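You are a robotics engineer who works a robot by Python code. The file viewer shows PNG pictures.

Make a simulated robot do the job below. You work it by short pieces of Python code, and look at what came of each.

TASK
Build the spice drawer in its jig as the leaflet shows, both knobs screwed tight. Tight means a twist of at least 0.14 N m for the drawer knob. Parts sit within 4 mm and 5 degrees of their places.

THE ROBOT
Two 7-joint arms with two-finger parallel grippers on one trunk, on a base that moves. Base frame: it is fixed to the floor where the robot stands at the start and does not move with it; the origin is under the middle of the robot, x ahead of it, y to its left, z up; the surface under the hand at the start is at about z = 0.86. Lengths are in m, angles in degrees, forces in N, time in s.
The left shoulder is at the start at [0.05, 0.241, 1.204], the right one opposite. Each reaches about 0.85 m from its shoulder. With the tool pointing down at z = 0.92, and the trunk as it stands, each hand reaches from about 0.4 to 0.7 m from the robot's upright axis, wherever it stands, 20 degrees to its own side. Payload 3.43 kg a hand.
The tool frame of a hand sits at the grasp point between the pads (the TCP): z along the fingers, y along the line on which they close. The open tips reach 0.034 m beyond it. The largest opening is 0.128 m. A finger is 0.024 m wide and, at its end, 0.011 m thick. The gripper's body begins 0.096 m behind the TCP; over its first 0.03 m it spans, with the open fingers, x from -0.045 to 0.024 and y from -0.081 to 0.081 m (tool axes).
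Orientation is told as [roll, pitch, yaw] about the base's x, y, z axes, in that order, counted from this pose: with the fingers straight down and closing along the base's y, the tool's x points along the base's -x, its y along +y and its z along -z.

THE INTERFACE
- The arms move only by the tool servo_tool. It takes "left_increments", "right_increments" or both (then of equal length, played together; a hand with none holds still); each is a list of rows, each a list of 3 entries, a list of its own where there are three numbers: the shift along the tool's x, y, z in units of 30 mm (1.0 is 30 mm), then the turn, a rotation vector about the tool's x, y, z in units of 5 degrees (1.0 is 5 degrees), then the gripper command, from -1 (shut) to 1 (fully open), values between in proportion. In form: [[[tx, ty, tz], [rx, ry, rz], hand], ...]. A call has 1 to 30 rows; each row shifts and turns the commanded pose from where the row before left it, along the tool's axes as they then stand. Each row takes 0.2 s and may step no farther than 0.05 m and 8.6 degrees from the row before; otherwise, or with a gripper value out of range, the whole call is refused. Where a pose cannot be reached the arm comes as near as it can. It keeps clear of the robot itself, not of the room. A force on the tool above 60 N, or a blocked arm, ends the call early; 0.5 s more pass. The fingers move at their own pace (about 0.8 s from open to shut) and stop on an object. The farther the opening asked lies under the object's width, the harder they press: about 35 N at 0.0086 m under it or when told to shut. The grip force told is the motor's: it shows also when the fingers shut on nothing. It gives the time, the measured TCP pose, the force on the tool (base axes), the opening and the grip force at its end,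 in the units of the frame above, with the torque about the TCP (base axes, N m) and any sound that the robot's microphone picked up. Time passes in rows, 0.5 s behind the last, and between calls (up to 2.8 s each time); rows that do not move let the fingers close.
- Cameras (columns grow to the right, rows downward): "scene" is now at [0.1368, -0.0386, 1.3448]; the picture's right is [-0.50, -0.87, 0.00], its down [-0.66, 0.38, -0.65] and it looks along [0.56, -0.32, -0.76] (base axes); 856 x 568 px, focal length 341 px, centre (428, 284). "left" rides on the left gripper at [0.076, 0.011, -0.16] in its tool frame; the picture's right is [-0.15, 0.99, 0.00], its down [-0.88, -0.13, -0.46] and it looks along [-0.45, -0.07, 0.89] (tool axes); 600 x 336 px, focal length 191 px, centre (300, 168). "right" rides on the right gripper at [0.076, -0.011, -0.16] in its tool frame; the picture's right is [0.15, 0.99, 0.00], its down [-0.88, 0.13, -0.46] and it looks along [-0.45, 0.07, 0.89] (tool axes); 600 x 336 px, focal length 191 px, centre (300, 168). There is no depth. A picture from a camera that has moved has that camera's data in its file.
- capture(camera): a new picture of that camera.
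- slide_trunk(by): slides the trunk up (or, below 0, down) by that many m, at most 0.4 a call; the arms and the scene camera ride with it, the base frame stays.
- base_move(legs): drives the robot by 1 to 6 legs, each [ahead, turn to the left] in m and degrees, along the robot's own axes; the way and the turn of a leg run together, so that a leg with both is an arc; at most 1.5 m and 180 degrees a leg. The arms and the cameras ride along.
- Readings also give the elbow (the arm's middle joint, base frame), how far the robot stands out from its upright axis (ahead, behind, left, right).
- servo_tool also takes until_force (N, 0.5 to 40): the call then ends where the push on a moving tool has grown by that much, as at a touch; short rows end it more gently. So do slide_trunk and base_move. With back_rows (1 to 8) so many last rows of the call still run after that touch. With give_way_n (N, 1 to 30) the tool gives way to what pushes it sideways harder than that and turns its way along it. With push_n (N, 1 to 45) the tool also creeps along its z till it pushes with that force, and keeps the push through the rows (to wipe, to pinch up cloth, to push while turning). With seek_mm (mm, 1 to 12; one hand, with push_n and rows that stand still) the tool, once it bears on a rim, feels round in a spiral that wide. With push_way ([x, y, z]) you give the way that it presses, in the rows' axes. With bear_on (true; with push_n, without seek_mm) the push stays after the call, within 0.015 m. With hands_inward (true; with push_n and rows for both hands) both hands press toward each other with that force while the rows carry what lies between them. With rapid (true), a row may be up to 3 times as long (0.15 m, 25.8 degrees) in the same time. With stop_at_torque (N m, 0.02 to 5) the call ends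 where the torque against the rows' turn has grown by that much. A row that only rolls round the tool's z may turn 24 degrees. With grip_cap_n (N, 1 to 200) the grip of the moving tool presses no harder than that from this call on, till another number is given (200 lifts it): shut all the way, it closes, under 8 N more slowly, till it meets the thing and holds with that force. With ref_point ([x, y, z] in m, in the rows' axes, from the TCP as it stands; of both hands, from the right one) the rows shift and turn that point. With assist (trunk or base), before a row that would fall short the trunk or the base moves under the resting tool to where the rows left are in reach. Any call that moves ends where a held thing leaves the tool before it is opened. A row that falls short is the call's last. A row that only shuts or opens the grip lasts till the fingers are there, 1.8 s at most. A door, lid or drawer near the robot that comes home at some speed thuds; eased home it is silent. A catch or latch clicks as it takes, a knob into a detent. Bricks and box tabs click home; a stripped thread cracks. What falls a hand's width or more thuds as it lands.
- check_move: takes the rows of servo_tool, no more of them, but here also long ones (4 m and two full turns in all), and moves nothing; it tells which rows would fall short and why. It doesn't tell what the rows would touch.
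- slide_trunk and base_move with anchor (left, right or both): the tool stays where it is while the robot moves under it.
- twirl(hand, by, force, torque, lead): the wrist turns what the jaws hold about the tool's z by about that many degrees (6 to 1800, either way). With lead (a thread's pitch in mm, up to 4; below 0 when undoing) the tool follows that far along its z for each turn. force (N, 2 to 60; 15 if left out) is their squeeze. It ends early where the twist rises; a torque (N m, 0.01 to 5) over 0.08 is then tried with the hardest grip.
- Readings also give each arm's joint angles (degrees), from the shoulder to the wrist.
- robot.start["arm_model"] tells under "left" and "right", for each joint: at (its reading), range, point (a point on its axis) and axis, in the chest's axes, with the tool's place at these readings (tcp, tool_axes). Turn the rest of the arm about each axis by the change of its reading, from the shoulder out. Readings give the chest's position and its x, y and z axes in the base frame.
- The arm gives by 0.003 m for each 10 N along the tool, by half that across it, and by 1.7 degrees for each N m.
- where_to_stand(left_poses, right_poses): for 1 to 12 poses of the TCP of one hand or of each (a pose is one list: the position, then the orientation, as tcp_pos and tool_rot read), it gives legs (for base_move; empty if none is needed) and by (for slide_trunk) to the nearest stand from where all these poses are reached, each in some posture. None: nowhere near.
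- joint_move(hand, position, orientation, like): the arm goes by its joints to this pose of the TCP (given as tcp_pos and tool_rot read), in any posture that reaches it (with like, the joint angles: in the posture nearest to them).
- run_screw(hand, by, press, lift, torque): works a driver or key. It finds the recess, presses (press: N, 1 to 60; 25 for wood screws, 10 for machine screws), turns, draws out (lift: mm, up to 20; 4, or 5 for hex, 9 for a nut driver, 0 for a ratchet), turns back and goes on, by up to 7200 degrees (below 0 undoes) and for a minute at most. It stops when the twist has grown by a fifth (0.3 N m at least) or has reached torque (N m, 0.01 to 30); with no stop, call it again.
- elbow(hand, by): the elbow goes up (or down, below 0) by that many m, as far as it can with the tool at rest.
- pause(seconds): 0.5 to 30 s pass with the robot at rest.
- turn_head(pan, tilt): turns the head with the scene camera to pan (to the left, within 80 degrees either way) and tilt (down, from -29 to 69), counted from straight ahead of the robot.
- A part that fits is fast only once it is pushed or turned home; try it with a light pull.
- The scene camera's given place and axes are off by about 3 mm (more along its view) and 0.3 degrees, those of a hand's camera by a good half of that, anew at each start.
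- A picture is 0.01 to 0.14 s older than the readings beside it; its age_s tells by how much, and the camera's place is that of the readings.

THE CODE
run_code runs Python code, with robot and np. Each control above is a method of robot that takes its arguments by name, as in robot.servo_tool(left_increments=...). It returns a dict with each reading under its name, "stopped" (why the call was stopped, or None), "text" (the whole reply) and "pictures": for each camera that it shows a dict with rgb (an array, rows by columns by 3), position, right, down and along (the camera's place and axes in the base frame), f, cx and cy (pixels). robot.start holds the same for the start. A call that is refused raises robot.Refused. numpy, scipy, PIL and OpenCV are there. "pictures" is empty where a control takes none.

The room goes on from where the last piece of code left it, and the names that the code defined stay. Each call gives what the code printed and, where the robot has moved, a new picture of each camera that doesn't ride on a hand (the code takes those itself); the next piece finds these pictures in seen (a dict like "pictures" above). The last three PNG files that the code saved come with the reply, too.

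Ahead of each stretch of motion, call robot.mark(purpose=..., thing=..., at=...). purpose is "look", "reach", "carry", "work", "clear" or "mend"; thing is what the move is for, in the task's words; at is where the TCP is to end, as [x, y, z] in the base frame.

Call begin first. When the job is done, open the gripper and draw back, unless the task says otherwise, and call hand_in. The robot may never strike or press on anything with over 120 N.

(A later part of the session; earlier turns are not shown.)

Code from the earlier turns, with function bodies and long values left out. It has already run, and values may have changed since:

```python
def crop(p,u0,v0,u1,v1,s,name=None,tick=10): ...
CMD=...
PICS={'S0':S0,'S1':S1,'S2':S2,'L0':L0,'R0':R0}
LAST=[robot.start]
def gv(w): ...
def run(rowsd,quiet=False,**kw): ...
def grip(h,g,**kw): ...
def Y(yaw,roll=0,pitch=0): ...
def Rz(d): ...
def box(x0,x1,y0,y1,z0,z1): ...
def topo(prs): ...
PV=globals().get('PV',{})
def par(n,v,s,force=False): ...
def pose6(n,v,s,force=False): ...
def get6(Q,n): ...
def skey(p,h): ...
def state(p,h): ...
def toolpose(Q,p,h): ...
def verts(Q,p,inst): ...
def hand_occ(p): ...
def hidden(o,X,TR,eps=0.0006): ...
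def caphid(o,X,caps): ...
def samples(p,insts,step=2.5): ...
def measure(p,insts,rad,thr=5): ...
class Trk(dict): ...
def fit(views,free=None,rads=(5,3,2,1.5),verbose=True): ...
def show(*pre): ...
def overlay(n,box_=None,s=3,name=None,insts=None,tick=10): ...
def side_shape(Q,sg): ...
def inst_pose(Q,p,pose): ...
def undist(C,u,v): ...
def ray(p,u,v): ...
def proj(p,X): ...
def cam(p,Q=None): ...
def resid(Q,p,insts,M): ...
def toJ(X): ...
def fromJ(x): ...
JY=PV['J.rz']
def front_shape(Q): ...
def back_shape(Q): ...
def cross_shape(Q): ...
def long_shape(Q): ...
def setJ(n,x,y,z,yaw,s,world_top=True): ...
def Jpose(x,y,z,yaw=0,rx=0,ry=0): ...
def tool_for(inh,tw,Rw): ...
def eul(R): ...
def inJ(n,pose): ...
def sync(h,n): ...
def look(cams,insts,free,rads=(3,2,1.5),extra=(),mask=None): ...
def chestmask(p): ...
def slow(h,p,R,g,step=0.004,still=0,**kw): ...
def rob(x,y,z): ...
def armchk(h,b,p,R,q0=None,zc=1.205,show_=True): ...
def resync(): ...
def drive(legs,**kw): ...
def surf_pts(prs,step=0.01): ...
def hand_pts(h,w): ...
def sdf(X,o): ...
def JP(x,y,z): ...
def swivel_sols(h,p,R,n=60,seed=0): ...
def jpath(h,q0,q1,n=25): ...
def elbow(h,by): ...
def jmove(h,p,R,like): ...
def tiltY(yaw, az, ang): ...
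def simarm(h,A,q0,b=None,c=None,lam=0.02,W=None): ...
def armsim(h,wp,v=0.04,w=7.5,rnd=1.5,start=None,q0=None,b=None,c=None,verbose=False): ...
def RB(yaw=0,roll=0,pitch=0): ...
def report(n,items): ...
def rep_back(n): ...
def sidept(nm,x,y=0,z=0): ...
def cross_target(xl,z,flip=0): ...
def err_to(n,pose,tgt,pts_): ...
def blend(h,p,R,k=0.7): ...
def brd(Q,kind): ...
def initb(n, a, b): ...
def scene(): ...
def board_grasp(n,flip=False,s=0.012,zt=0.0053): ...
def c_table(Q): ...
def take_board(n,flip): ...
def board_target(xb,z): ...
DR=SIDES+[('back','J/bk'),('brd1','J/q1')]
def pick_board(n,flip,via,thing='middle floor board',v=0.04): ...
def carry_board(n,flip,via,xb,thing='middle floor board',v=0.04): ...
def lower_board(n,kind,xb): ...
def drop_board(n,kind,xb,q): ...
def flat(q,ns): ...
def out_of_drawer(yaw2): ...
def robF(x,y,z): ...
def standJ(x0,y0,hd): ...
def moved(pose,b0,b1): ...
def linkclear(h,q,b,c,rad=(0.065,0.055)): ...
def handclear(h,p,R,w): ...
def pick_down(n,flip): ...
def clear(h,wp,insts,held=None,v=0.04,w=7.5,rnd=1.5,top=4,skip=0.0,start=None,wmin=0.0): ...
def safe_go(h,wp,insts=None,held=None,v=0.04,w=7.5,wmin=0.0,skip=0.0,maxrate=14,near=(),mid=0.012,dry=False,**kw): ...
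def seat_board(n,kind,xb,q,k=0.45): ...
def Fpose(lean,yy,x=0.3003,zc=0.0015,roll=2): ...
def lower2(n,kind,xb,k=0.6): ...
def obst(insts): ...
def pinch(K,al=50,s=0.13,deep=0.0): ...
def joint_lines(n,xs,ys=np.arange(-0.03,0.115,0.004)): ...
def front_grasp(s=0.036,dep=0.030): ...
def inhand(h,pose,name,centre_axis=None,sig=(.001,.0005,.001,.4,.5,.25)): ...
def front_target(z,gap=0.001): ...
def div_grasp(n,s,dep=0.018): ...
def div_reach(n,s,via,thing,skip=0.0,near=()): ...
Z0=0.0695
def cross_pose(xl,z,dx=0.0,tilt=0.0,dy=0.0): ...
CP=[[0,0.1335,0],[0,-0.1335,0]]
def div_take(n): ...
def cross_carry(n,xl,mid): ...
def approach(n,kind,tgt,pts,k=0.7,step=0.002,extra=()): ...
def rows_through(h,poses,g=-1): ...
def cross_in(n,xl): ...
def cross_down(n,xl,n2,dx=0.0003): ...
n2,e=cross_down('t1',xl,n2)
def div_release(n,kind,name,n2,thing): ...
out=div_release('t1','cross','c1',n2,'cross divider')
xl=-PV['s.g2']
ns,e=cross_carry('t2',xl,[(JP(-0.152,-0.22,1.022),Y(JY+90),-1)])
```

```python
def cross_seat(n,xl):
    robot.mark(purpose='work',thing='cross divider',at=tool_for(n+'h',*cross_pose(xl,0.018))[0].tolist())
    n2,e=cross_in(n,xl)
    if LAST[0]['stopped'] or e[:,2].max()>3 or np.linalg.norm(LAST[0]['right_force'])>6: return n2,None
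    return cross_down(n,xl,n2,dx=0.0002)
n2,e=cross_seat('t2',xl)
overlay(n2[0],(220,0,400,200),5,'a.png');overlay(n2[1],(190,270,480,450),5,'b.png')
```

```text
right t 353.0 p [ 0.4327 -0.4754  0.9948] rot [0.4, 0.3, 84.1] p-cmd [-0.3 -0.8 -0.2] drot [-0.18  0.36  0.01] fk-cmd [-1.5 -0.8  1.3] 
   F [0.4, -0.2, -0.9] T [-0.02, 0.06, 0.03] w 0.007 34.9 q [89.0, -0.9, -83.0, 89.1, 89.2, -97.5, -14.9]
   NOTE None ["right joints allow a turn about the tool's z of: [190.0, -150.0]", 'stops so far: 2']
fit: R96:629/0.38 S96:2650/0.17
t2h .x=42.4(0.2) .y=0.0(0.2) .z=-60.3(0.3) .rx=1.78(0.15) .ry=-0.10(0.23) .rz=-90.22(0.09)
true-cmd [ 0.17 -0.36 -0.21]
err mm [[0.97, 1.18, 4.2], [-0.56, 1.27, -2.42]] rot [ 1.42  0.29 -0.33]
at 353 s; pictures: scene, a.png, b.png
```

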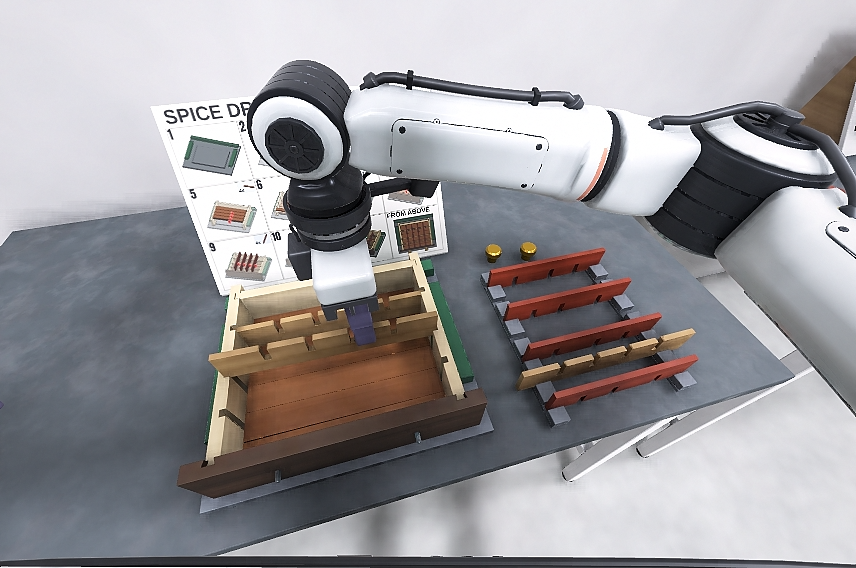

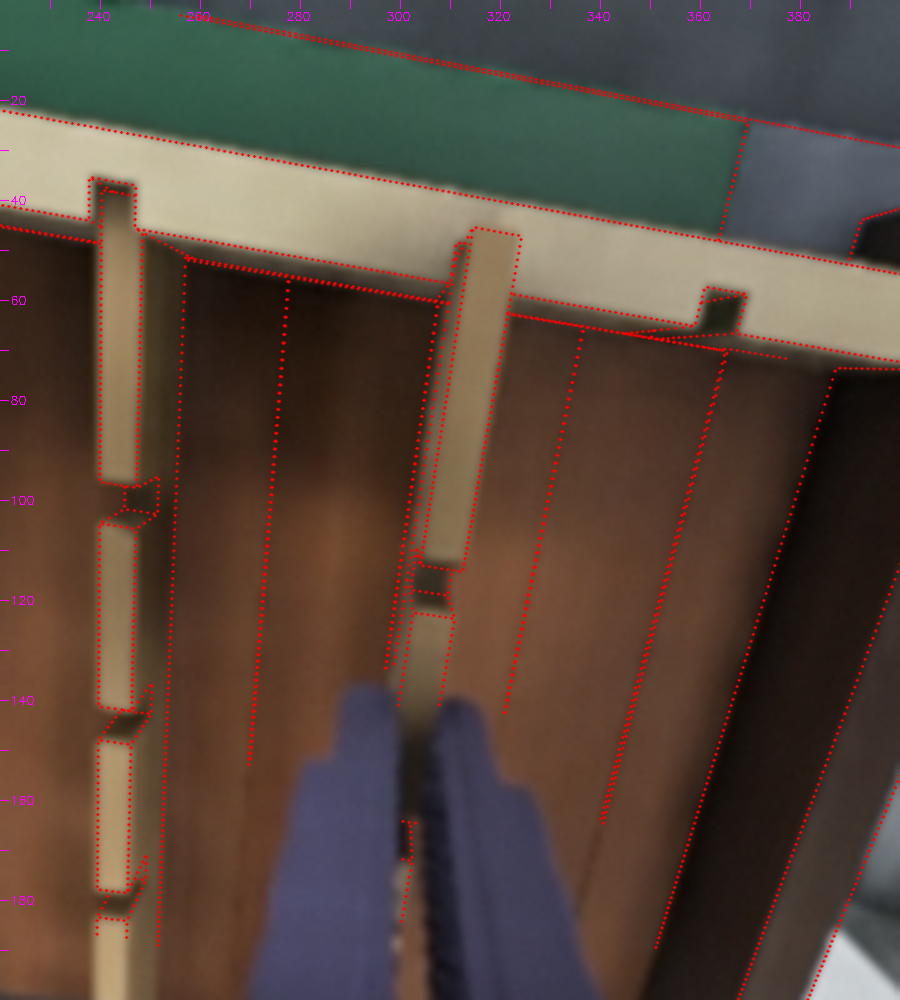

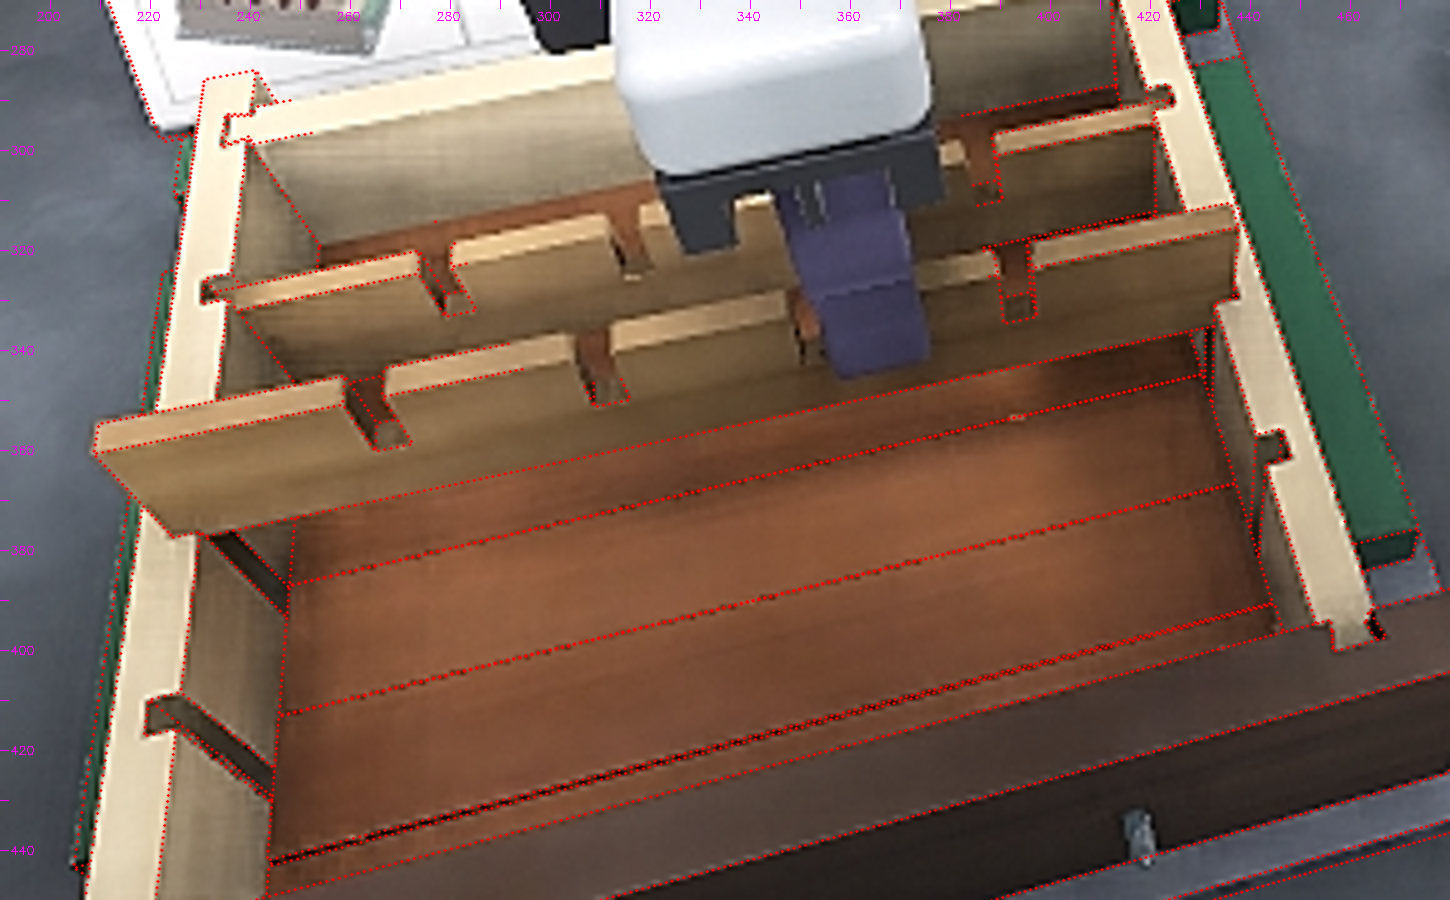

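```python
v=[PV['t2h.'+k] for k in('x','y','z','rx','ry','rz')];pose6('t2h',v,[.003,.0003,.003,3,.4,.2],True)
fit(n2,free=['t2h',state(PICS[n2[0]],'right')],rads=(3,2,1.5));show('t2h')
e=err_to(n2[0],'right/t2h',cross_pose(xl,Z0),CP)
crop(PICS[n2[1]],195,340,275,410,12,'a.png');overlay(n2[1],(195,340,275,410),12,'b.png')
```

```text
fit: R96:631/0.39 S96:2659/0.17
t2h .x=42.3(0.1) .y=0.1(0.2) .z=-59.8(0.3) .rx=2.19(0.16) .ry=-0.33(0.22) .rz=-90.07(0.09)
err mm [[0.45, 1.05, -3.52], [-0.28, 1.18, -11.87]] rot [ 1.79  0.06 -0.16]
at 353 s; pictures: a.png, b.png
```

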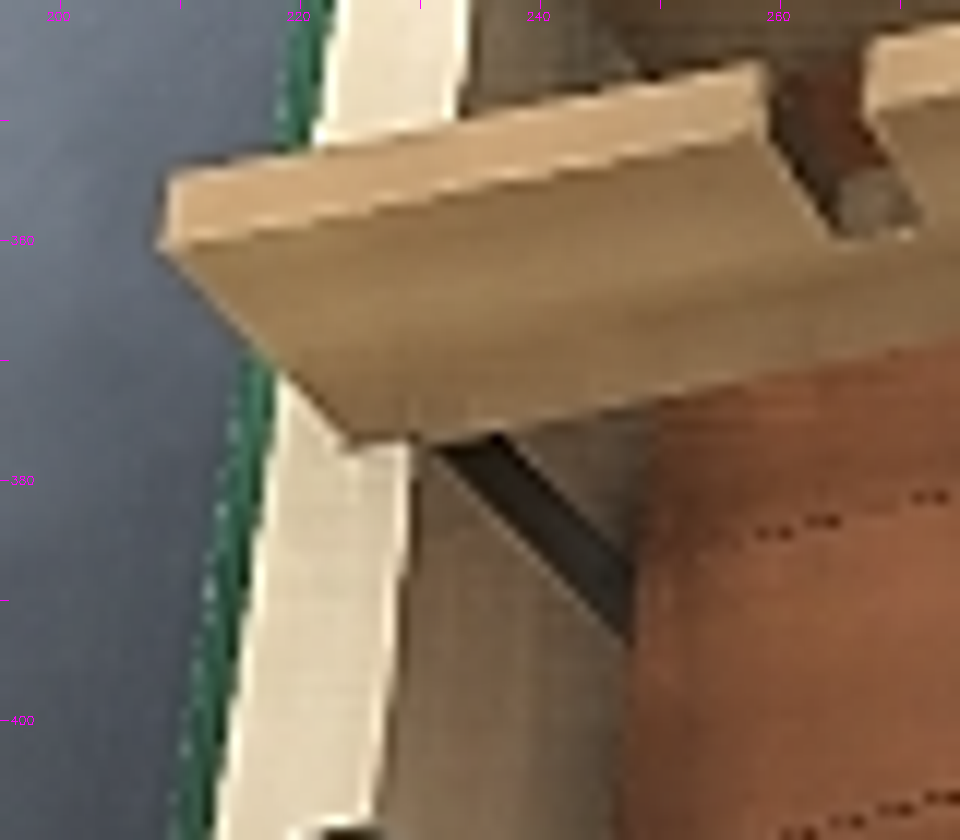

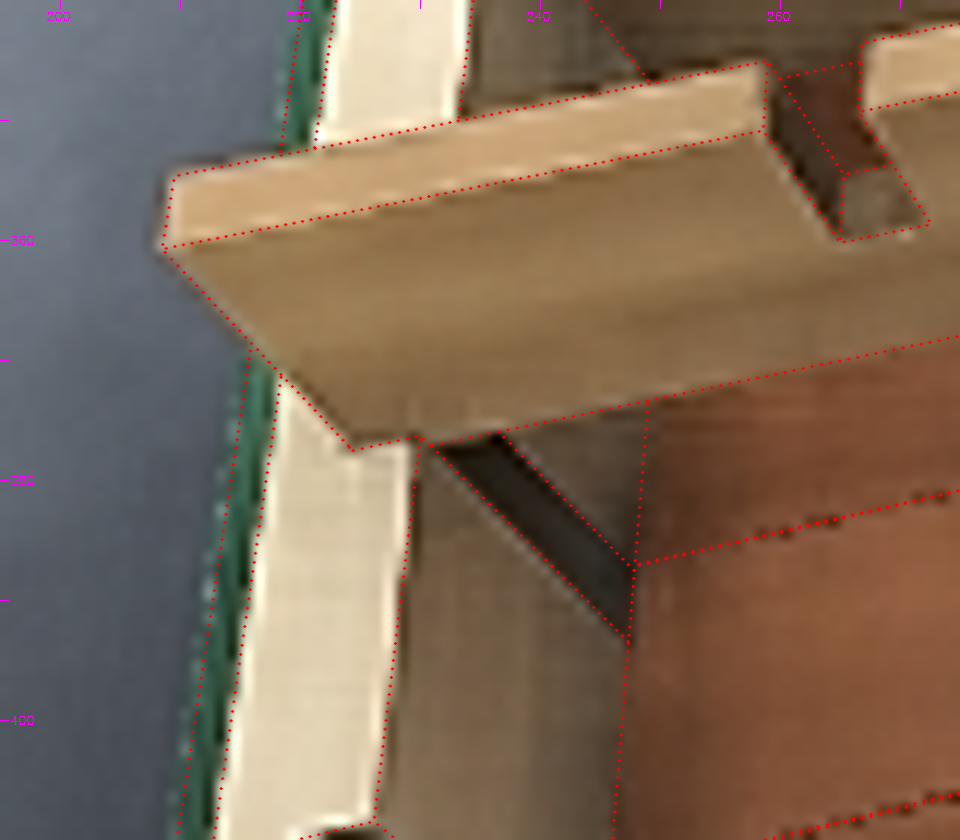

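```python
def cross_down(n,xl,n2,dx=0.0002,k=1,dy=0.0002):
    sync('right',n2[0]);T=lambda z:tool_for(n+'h',*cross_pose(xl,z,dx,0,dy))
    rows=rows_through('right',[(T(Z0-0.014),k),(T(0.024),7),(T(0.0155),5)])
    r=run({'right':rows},until_force=6)
    n2=look(['right','scene'],scene()+[('cross','right/'+n+'h')],[n+'h'],rads=(3,2,1.5));show(n+'h');sync('right',n2[0])
    return n2,err_to(n2[0],'right/'+n+'h',cross_pose(xl,0.018),CP)
v=[PV['t2h.'+k] for k in('x','y','z','rx','ry','rz')];pose6('t2h',v,[.002,.0003,.002,1,.4,.2],True)
n2,e=cross_down('t2',xl,n2,k=3)
overlay(n2[0],(220,0,400,200),5,'a.png');overlay(n2[1],(190,270,480,450),5,'b.png')
```

```text
sync right true-cmd [ 0.13 -0.34 -0.27] [-0.27  0.36  0.02]
right t 356.3 p [ 0.4322 -0.4746  0.9521] rot [0.3, 2.2, 84.1] p-cmd [-1.2 -0.6  2.4] drot [-0.01 -0.04 -0.16] fk-cmd [-2.   0.2  3.5] 
   F [0.4, 0.8, 5.1] T [-0.14, 0.06, 0.04] w 0.007 35.4 q [85.4, -2.1, -87.1, 88.2, 85.1, -95.1, -14.8]
   NOTE None ["right joints allow a turn about the tool's z of: [190.0, -150.0]", 'stops so far: 2']
fit: R97:773/0.40 S97:2416/0.16
t2h .x=41.9(0.2) .y=0.3(0.2) .z=-59.3(0.4) .rx=2.46(0.19) .ry=-0.39(0.24) .rz=-89.96(0.11)
sync right true-cmd [-0.33  0.36  2.29] [ 0.02 -0.07 -0.16]
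err mm [[-0.08, 0.19, 1.04], [-0.3, 0.19, -0.35]] rot [ 0.3  -0.12 -0.05]
at 356 s; pictures: scene, a.png, b.png
```

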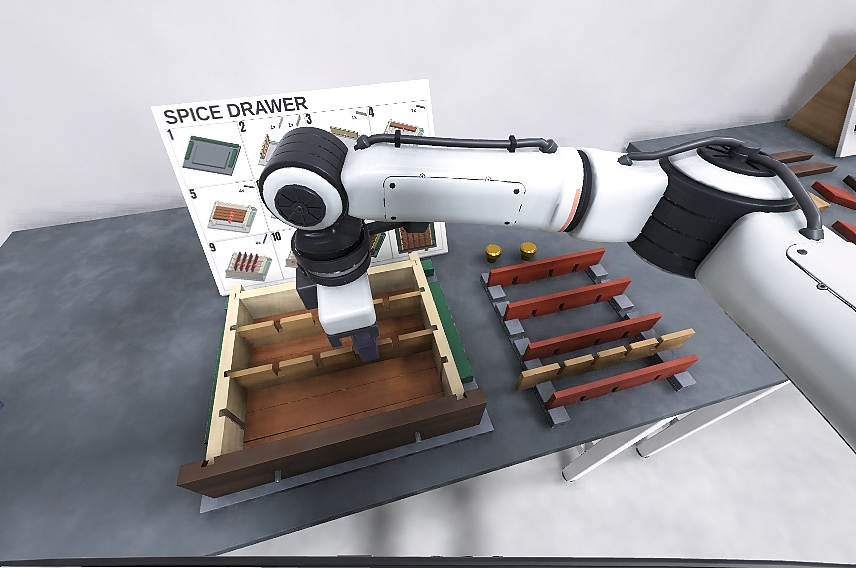

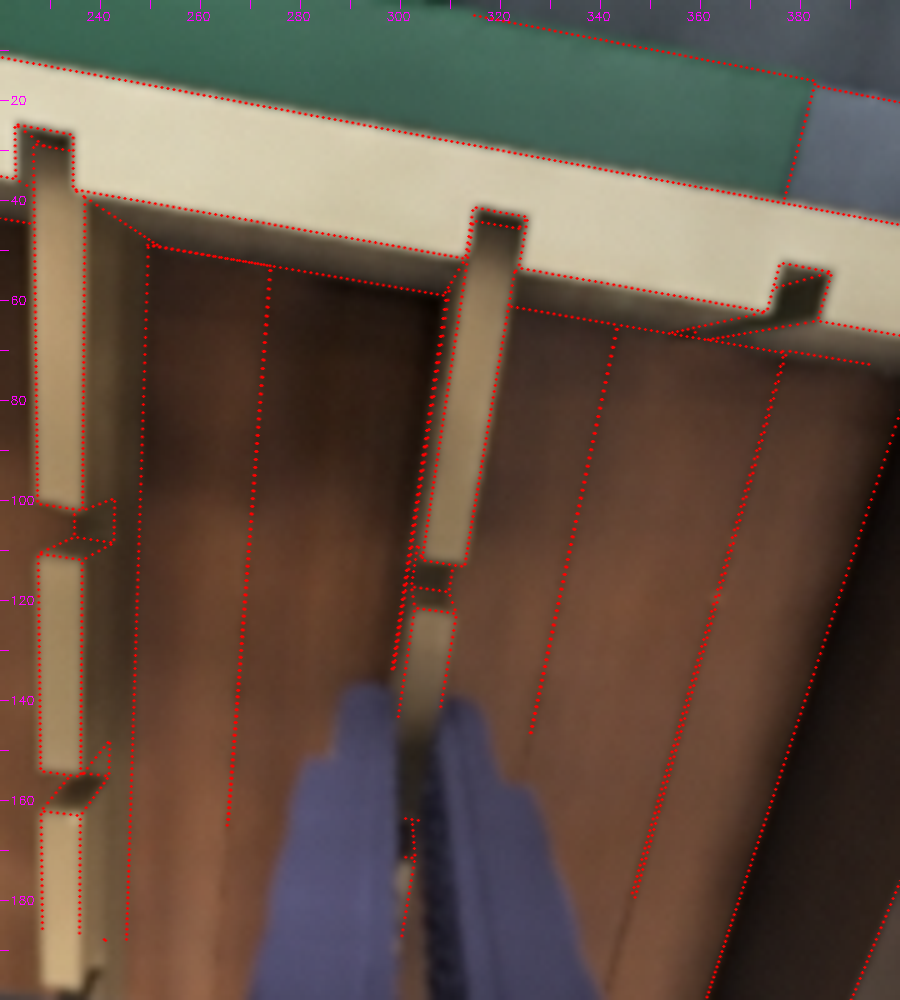

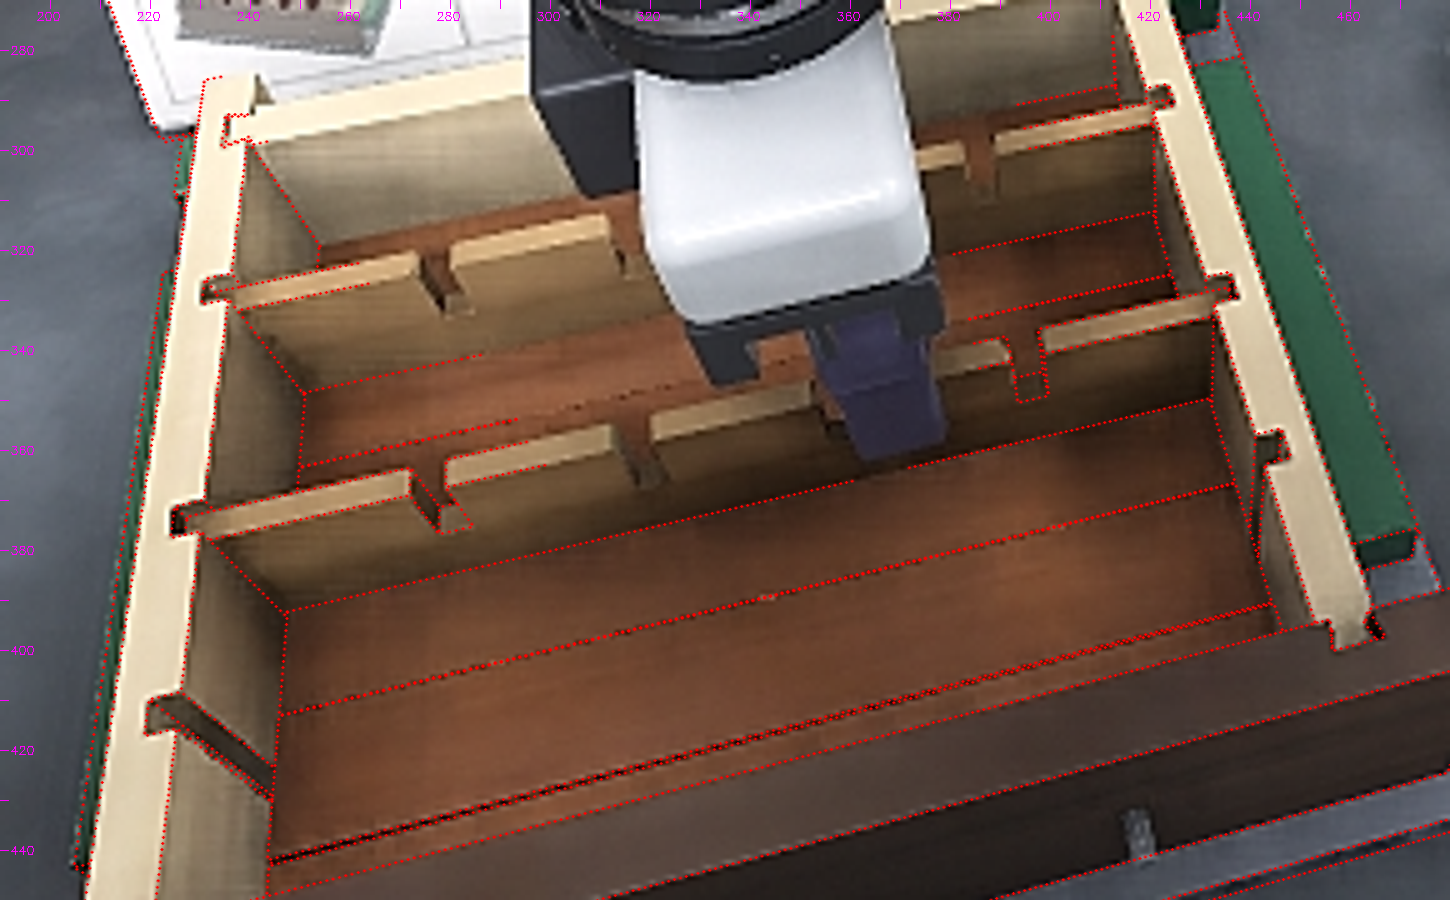

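```python
div_grasp.__defaults__=(0.026,)
CMD['right'][0][2]-=0.0016
out=div_release('t2','cross','c2',n2,'cross divider')
ns=div_reach('t3',-0.042,out+[(JP(-0.17,-0.14,1.005),Y(JY+90),gv(0.02)),(JP(-0.222,-0.33,0.99),Y(JY+90),gv(0.021))],'cross divider',skip=0.18)
fit([ns[1]],free=['c1','c2','sL','sR'],rads=(2,1.5));show('c1');show('c2');show('sL.');show('sR.');overlay(ns[0],(200,0,420,200),5,'a.png')
```

```text
0.0181 [-0.1, 0.3, -0.3]
clear hand [(6, 'cross:t30', 0.89), (8, 'long:r30', 0.99), (8, 'long:r40', 0.99), (20, 'rack:J1', 0.99)]
clear hand [(6, 'cross:t30', 0.89), (8, 'long:r30', 0.99), (8, 'long:r40', 0.99), (20, 'rack:J1', 0.99)]
sim right rows 19 err 0.0 rate [2 7 2 6 2 2 7] margin [ 81  21  60  24  73  16 117] end [ 76  67 -82 117  83 -88 -55]
right t 361.7 p [ 0.3126 -0.837   0.9194] rot [-0.1, -0.2, 84.2] p-cmd [ 0.4 -1.4 -0.6] drot [ 0.19 -0.12  0.04] fk-cmd [ 0.9 -0.2 -0.6] 
   F [-0.9, -0.1, -0.3] T [-0.01, 0.02, 0.02] w 0.0211 0.0 q [74.3, 66.8, -81.0, 117.1, 82.1, -87.7, -55.0]
   NOTE None ["right joints allow a turn about the tool's z of: [220.0, -110.0]", 'stops so far: 2']
fit: R98:403/0.38 S98:3185/0.19
sync right true-cmd [ 0.53 -0.56 -1.24] [ 0.11 -0.09  0.04]
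grasp err [ 0.72 -0.61 -1.24] [ 0.11 -0.09  0.08]
fit: S98:3185/0.17
c1 .x=-80.9(0.3) .y=0.3(0.2) .z=17.7(0.4) .rx=0.00(0.00) .ry=0.05(0.25) .rz=-0.08(0.06)
c2 .x=-151.0(0.3) .y=0.2(0.2) .z=18.0(0.4) .rx=0.00(0.00) .ry=0.08(0.20) .rz=-0.18(0.05)
sL. x=-0.6(0.2) y=137.6(0.2) z=0.0(0.0) rx=0.00(0.00) ry=0.00(0.00) rz=-0.07(0.06)
sR. x=-1.0(0.3) y=-137.7(0.2) z=0.0(0.0) rx=0.00(0.00) ry=0.00(0.00) rz=-0.17(0.08)
at 362 s; pictures: scene, a.png
```

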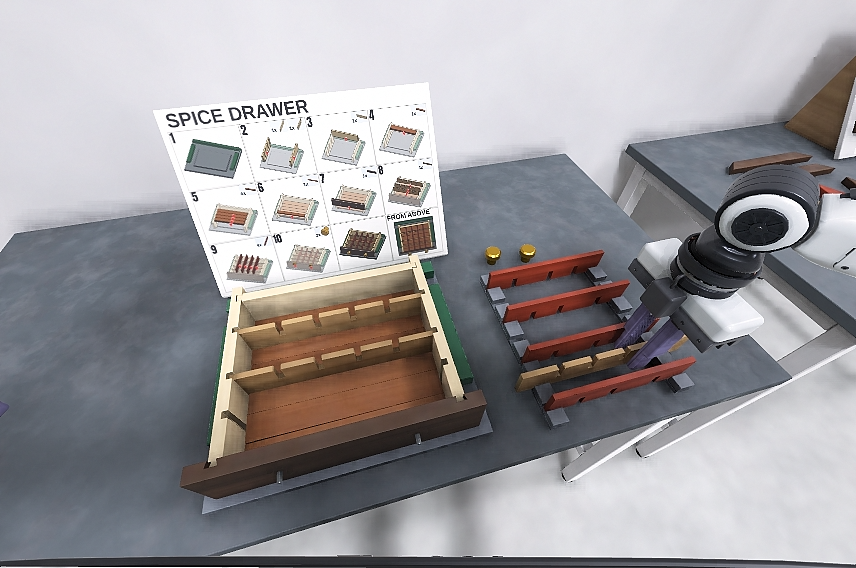

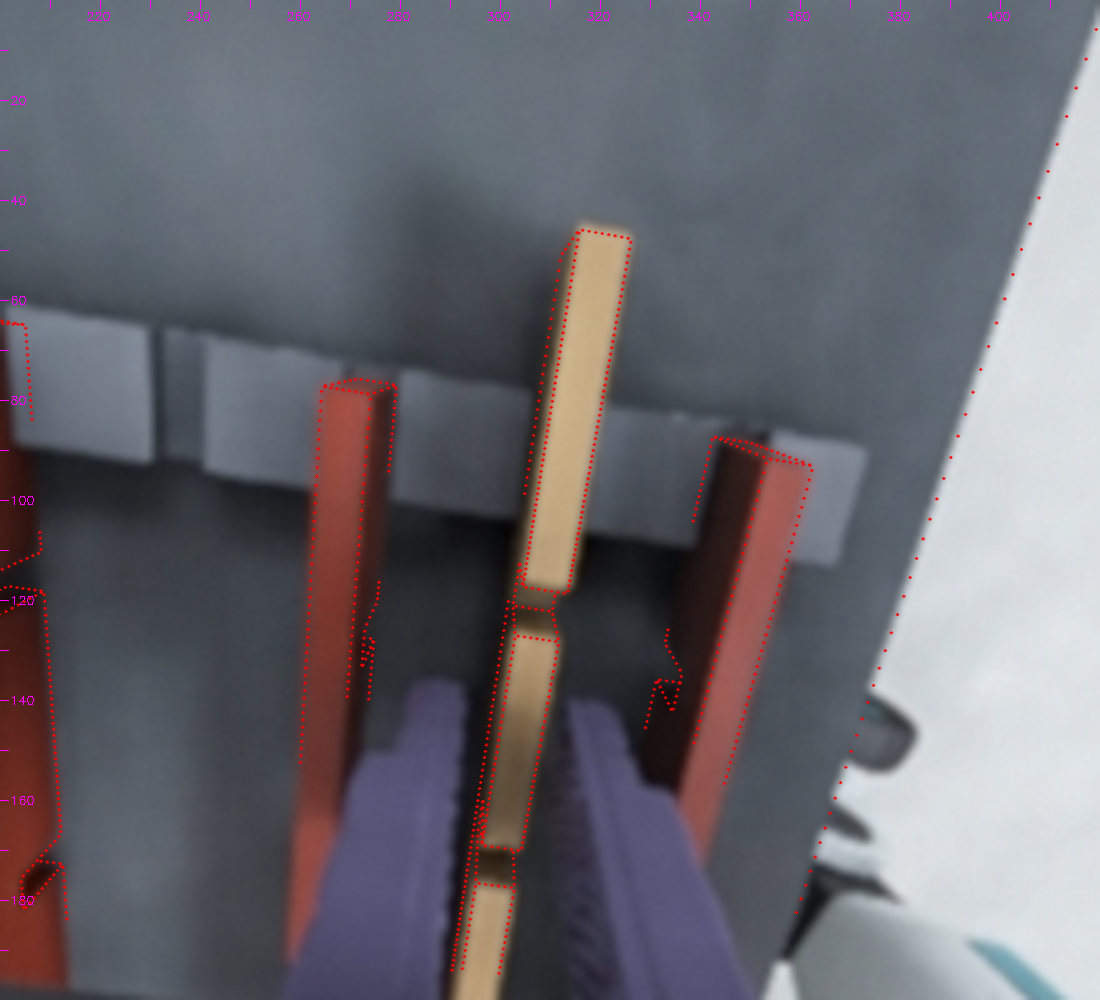

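```python
div_take('t3');xl=-PV['s.g3']
ns,e=cross_carry('t3',xl,[(JP(-0.208,-0.24,1.016),Y(JY+90),-1)])
overlay(ns[0],(220,0,400,200),5,'a.png');overlay(ns[1],(170,250,500,500),4,'b.png')
```

```text
width 0.0074 34.1 [0.8, 0.4, 0.5]
in hand [ 42.51   0.73 -52.2 ] [ -0.12   0.   -90.08]
clear hand [(24, 'long:r30', 0.0), (25, 'long:r40', 0.0), (37, 'sideR:sR0', 0.65), (39, 'front:fr0', 0.99)]
clear part [(5, 'sideL:sL0', 0.99), (5, 'sideR:sR0', 0.99), (22, 'front:fr0', 0.19), (28, 'long:r30', 0.0)]
sim right rows 18 err 0.0 rate [3 7 2 5 3 4 7] margin [ 81  24  65  23  70  14 117] end [ 88   1 -82  97  93 -99  -8]
right t 366.4 p [ 0.3833 -0.4721  0.9999] rot [4.5, -0.1, 84.1] p-cmd [-1.8 -0.6  0.6] drot [ 0.1  -0.01  0.02] fk-cmd [-1.  -0.6  0.9] 
   F [-0.4, 0.0, -1.1] T [-0.01, 0.02, 0.0] w 0.0074 34.8 q [88.1, 1.1, -82.8, 97.1, 93.5, -98.0, -8.4]
   NOTE None ["right joints allow a turn about the tool's z of: [180.0, -160.0]", 'stops so far: 2']
fit: R99:621/0.47 S99:2059/0.15
t3h .x=42.2(0.1) .y=0.2(0.2) .z=-52.0(0.3) .rx=-0.08(0.12) .ry=0.01(0.23) .rz=-89.96(0.08)
sync right true-cmd [-0.98  0.76  0.54] [0.09 0.04 0.04]
err mm [[-1.47, 0.39, 0.79], [-1.07, 0.39, 0.75]] rot [0.01 0.06 0.08]
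at 366 s; pictures: scene, a.png, b.png
```

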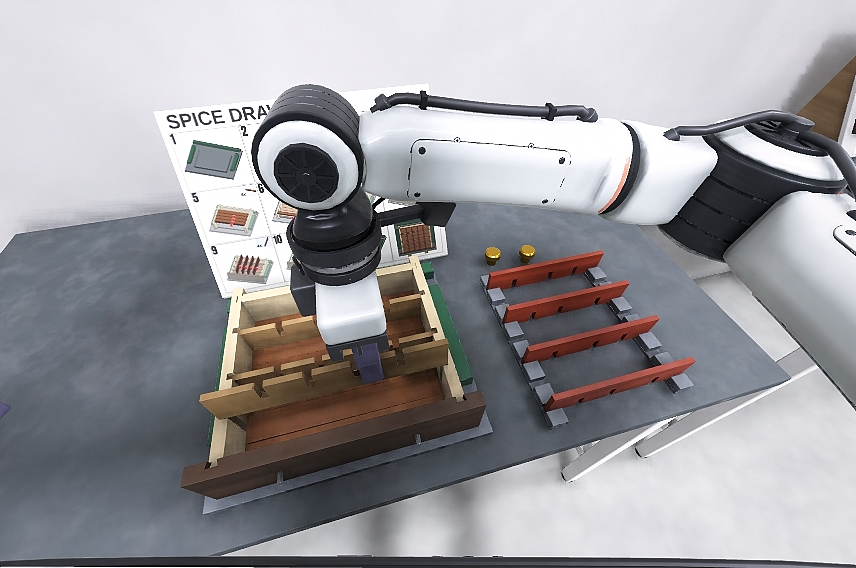

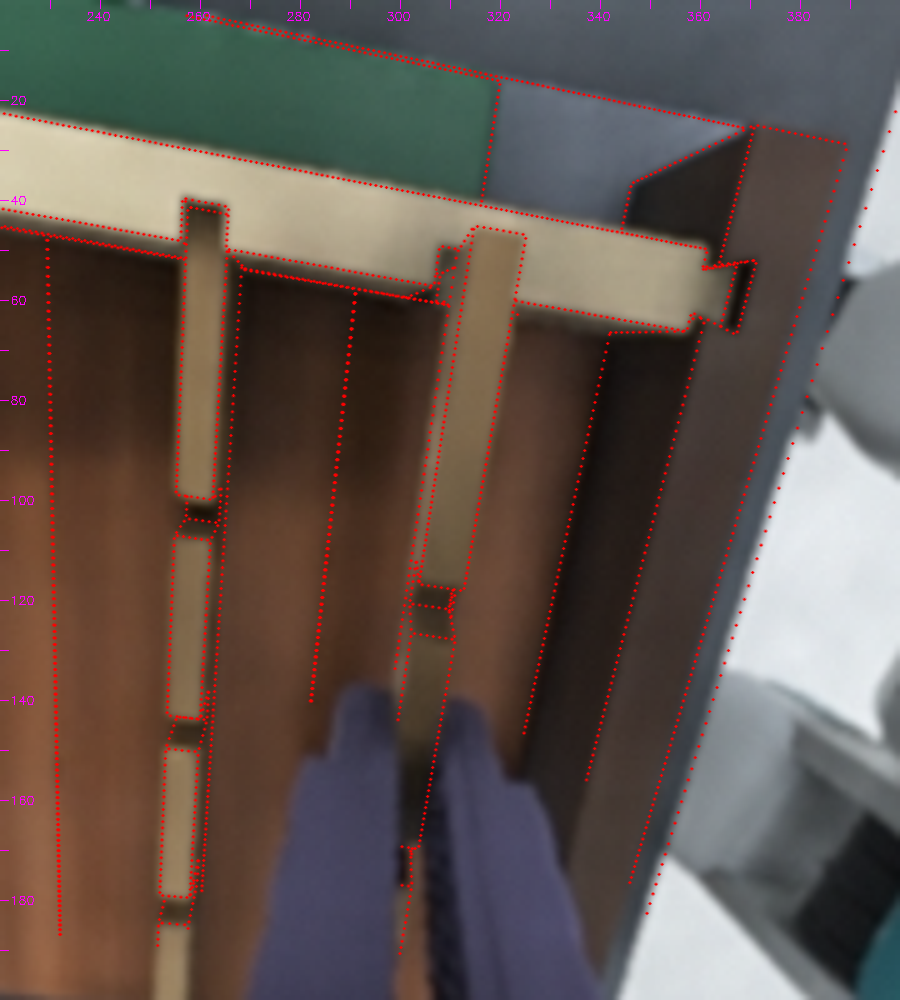

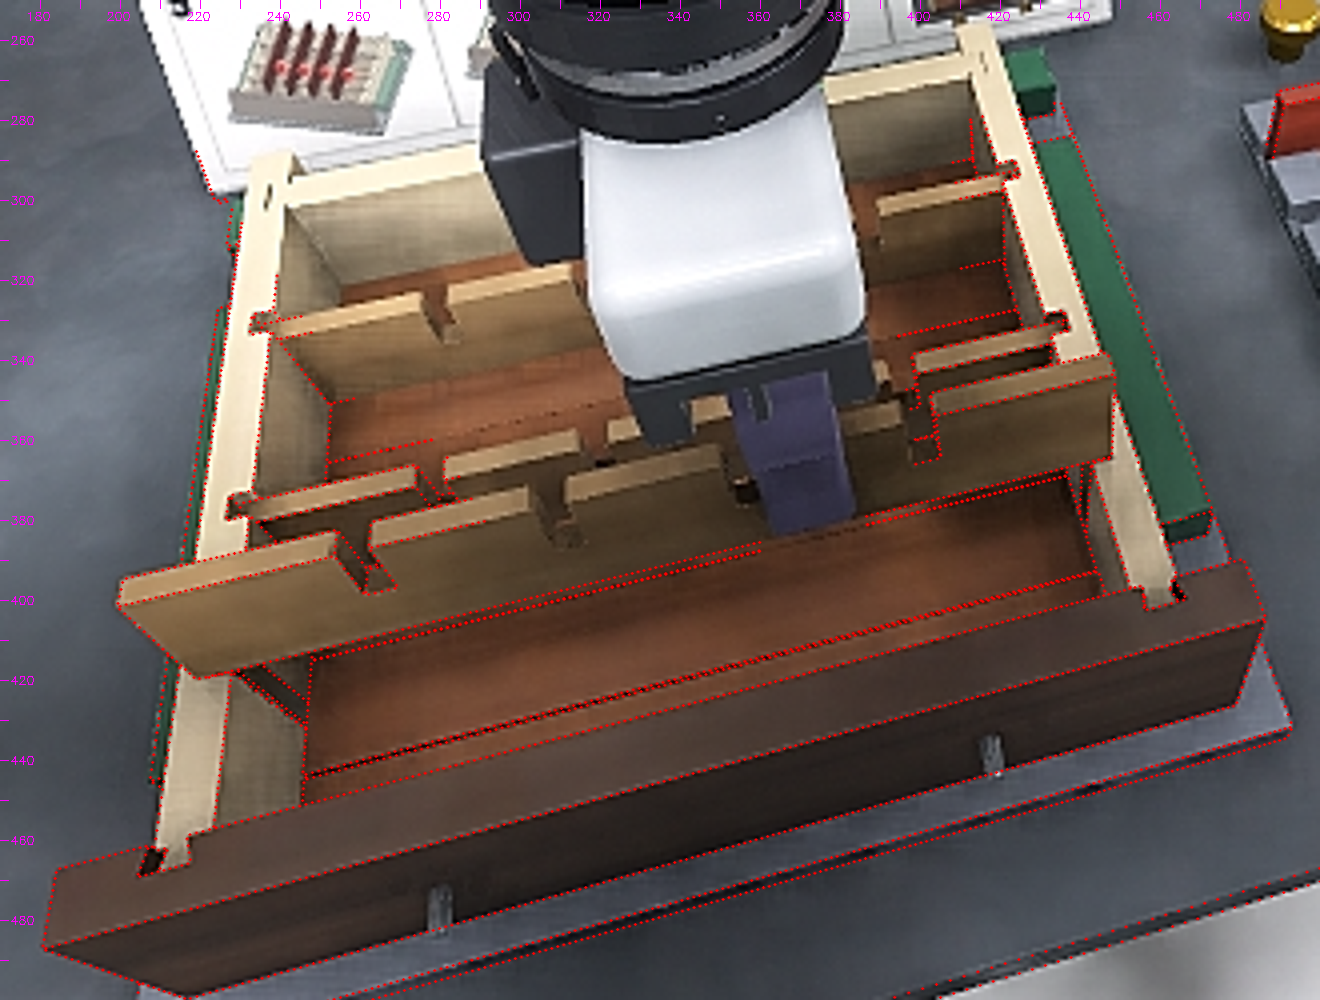

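```python
def cross_in(n,xl):
    T=lambda z,dx,tl:tool_for(n+'h',*cross_pose(xl,Z0+z,dx,tl))
    rows=rows_through('right',[(T(0.001,-0.0014,4.5),2),(T(-0.0011,-0.0013,4.5),2),(T(-0.0014,0.0008,4.5),3),(T(-0.004,0.0005,3),2),(T(-0.009,0.0001,0),3)])
    r=run({'right':rows},until_force=9)
    v=[PV[n+'h.'+k] for k in('x','y','z','rx','ry','rz')];pose6(n+'h',v,[.002,.0003,.002,1.5,.4,.2],True)
    n2=look(['right','scene'],scene()+[('cross','right/'+n+'h')],[n+'h'],rads=(3,2,1.5));show(n+'h')
    t,R=toolpose(PV,PICS[n2[0]],'right');print('true-cmd',np.round(Rz(-JY)@(t-CMD['right'][0])*1e3,2))
    return n2,err_to(n2[0],'right/'+n+'h',cross_pose(xl,Z0-0.009),CP)
n2,e=cross_seat('t3',xl)
overlay(n2[0],(220,0,400,200),5,'a.png');overlay(n2[1],(190,290,480,470),5,'b.png')
```

```text
right t 369.1 p [ 0.3833 -0.4724  0.9852] rot [0.1, 0.0, 84.0] p-cmd [ 0.6 -1.4 -0.1] drot [-0.07  0.12 -0.04] fk-cmd [ 0.8 -0.8  0.6] 
   F [-1.4, 0.5, -0.1] T [0.01, 0.06, 0.03] w 0.0074 35.1 q [87.5, 1.9, -84.8, 101.4, 88.6, -95.5, -5.5]
   NOTE None ["right joints allow a turn about the tool's z of: [180.0, -160.0]", 'stops so far: 2']
fit: R100:667/0.47 S100:1941/0.17
t3h .x=42.1(0.1) .y=0.2(0.2) .z=-51.6(0.3) .rx=-0.11(0.16) .ry=0.01(0.21) .rz=-89.95(0.08)
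true-cmd [ 0.78  0.15 -0.24]
err mm [[0.39, 0.05, -0.09], [0.87, 0.05, 0.46]] rot [-0.12  0.1   0.1 ]
sync right true-cmd [ 0.79  0.07 -0.24] [-0.07  0.11  0.09]
right t 372.4 p [ 0.3832 -0.4725  0.9428] rot [0.0, -0.1, 84.0] p-cmd [ 0.3 -1.7  3. ] drot [-0.01  0.01 -0.04] fk-cmd [-0.4 -1.2  3.1] 
   F [0.3, -0.4, 0.9] T [-0.02, 0.0, -0.01] w 0.0074 34.9 q [83.4, 2.4, -88.9, 101.7, 83.7, -92.0, -5.7]
   NOTE stopped in row 13 (right hand): the force on the tool changed by as much as was asked; the commanded pose now lies on the row's line, as far along as the tool got ["right joints allow a turn about the tool's z of: [180.0, -160.0]", 'stops so far: 2', "stopped in row 13 (right hand): the force on the tool changed by as much as was asked; the commanded pose now lies on the row's line, as far along as the tool got"]
fit: R101:743/0.39 S101:1858/0.17
t3h .x=42.0(0.2) .y=0.3(0.2) .z=-51.3(0.5) .rx=-0.06(0.23) .ry=0.01(0.23) .rz=-89.97(0.11)
sync right true-cmd [-0.46  1.62 -0.86] [-0.02 -0.08  0.09]
err mm [[-0.11, -0.0, 0.01], [0.08, -0.0, -0.16]] rot [ 0.03 -0.07  0.04]
at 372 s; pictures: scene, a.png, b.png
```

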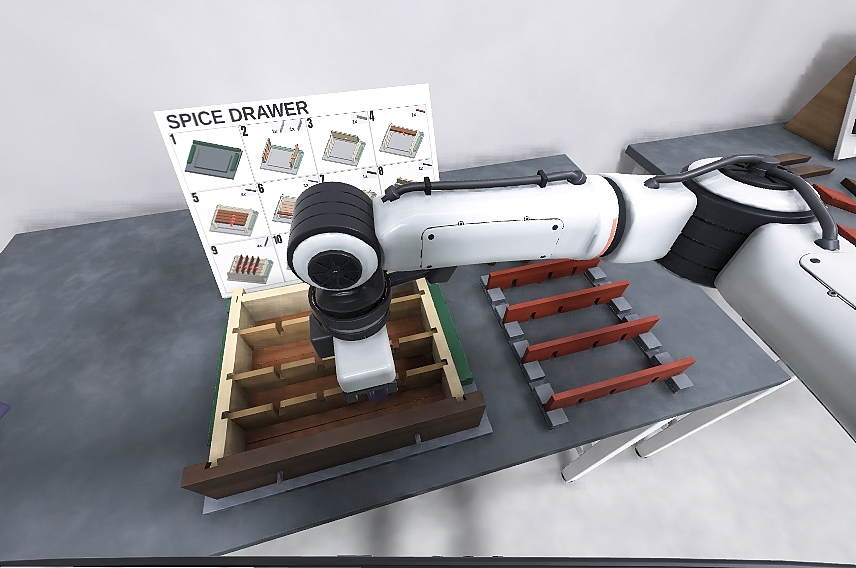

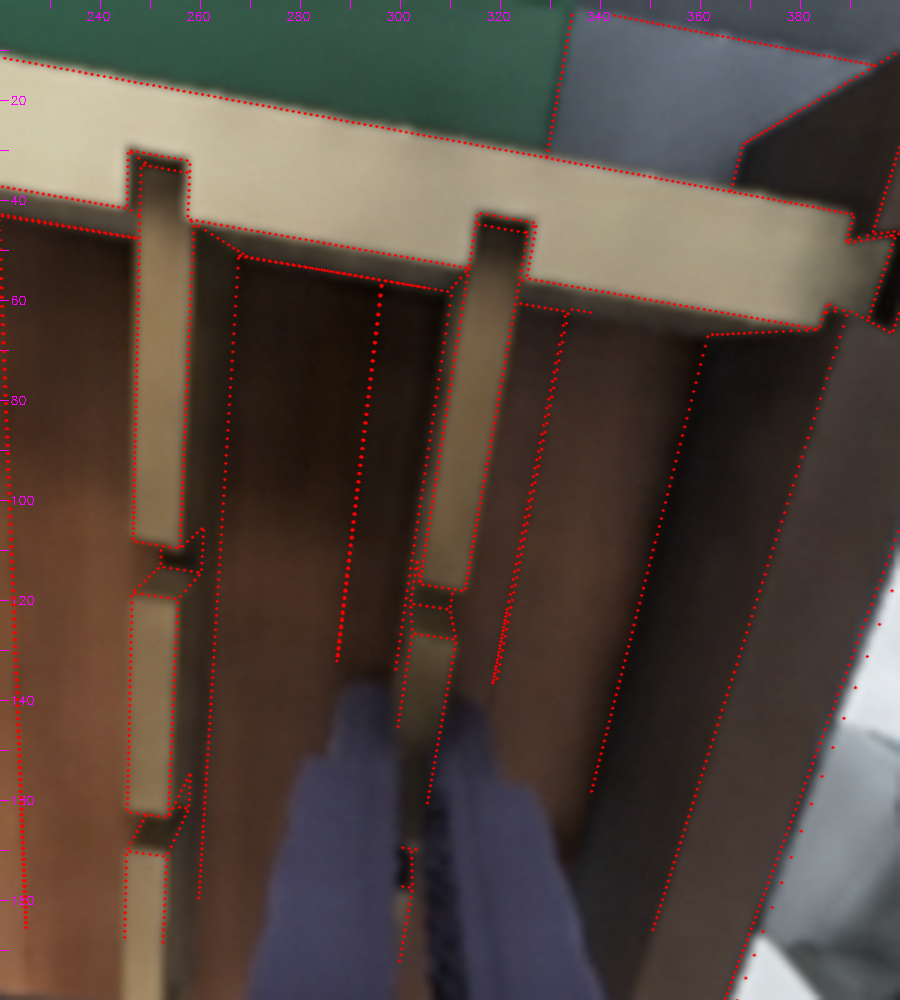

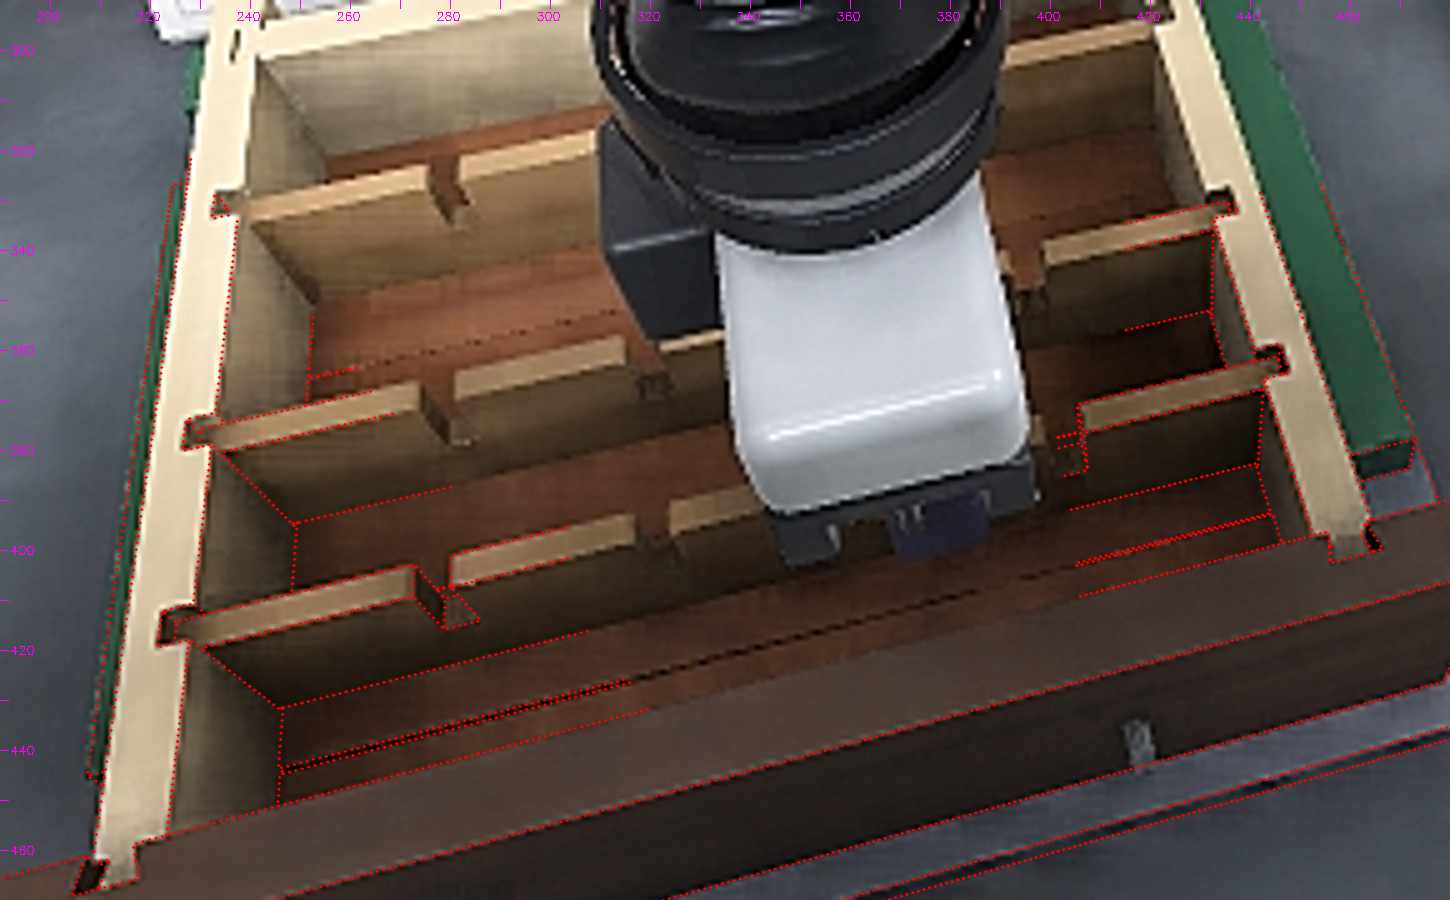

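```python
out=div_release('t3','cross','c3',n2,'cross divider')
out=[(CMD['right'][0]+[0,0,0.055],CMD['right'][1],gv(0.018),0.02)]
ns=div_reach('r3',-0.035,out+[(JP(-0.197,-0.14,1.005),Y(JY+90),gv(0.02)),(JP(-0.196,-0.33,0.99),Y(JY+90),gv(0.021))],'long divider',skip=0.18)
fit([ns[1],'S98'],free=['c1','c2','c3','sL','sR','fr','bk','l.w','l.s1','l.s2','l.s3','l.sw','r1','r2','r3','r4'],rads=(2,1.5))
for k in('c1','c2','c3','sL.','sR.','fr','bk','l.'):show(k)
overlay(ns[0],(200,0,420,200),5,'a.png');overlay(ns[1],(170,230,720,500),3,'b.png')
```

```text
0.0182 [0.6, 0.0, -0.4]
clear hand [(6, 'long:r30', 0.97), (22, 'cross:c30', 0.0), (26, 'rack:J1', 0.99), (26, 'table:TB0', 0.99)]
clear hand [(6, 'long:r30', 0.97), (22, 'cross:c30', 0.0), (26, 'rack:J1', 0.99), (26, 'table:TB0', 0.99)]
sim right rows 18 err 0.0 rate [2 6 2 4 2 2 6] margin [ 82  25  58  28  73  17 117] end [ 77  60 -84 110  83 -88 -55]
right t 377.4 p [ 0.3489 -0.8319  0.9206] rot [-0.3, 0.0, 84.2] p-cmd [-0.8  0.7  0.6] drot [-0.03 -0.3   0.01] fk-cmd [-1.4 -0.2 -0.4] 
   F [-0.4, 0.3, 0.1] T [0.01, 0.0, 0.0] w 0.0206 0.1 q [77.2, 60.3, -83.5, 110.4, 82.4, -87.7, -54.9]
   NOTE None ["right joints allow a turn about the tool's z of: [230.0, -110.0]", 'stops so far: 2']
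fit: R102:463/0.36 S102:3145/0.18
sync right true-cmd [-1.33  0.78 -0.27] [-0.06 -0.26 -0.09]
grasp err [-1.53  0.92 -0.27] [-0.06 -0.26 -0.11]
fit: S102:3098/0.15 S98:3142/0.16
c1 .x=-81.0(0.3) .y=0.2(0.1) .z=17.8(0.4) .rx=0.00(0.00) .ry=0.15(0.22) .rz=-0.07(0.05)
c2 .x=-151.0(0.2) .y=0.3(0.1) .z=18.1(0.4) .rx=0.00(0.00) .ry=0.08(0.17) .rz=-0.18(0.04)
c3 .x=-200.9(0.2) .y=-0.3(0.2) .z=17.8(0.4) .rx=0.00(0.00) .ry=0.01(0.19) .rz=-0.07(0.04)
sL. x=-0.7(0.1) y=137.5(0.1) z=0.0(0.0) rx=0.00(0.00) ry=0.00(0.00) rz=-0.10(0.04)
sR. x=-0.9(0.2) y=-137.8(0.2) z=0.0(0.0) rx=0.00(0.00) ry=0.00(0.00) rz=-0.19(0.05)
fr .x=-251.1(0.1) .y=0.8(0.1) .z=0.4(0.2) .rx=0.18(0.15) .ry=-0.08(0.09) .rz=0.04(0.05)
bk .x=-23.8(0.1) .y=-1.1(0.2) .z=0.0(0.0) .rx=0.00(0.00) .ry=0.00(0.00) .rz=-0.01(0.10)
l. t=7.9(0.0) H=45.4(0.1) w=108.9(0.2) s1=60.3(0.3) s2=-10.0(0.3) s3=-60.3(0.3) sw=8.6(0.3) sd=22.8(0.2)
at 377 s; pictures: scene, a.png, b.png
```

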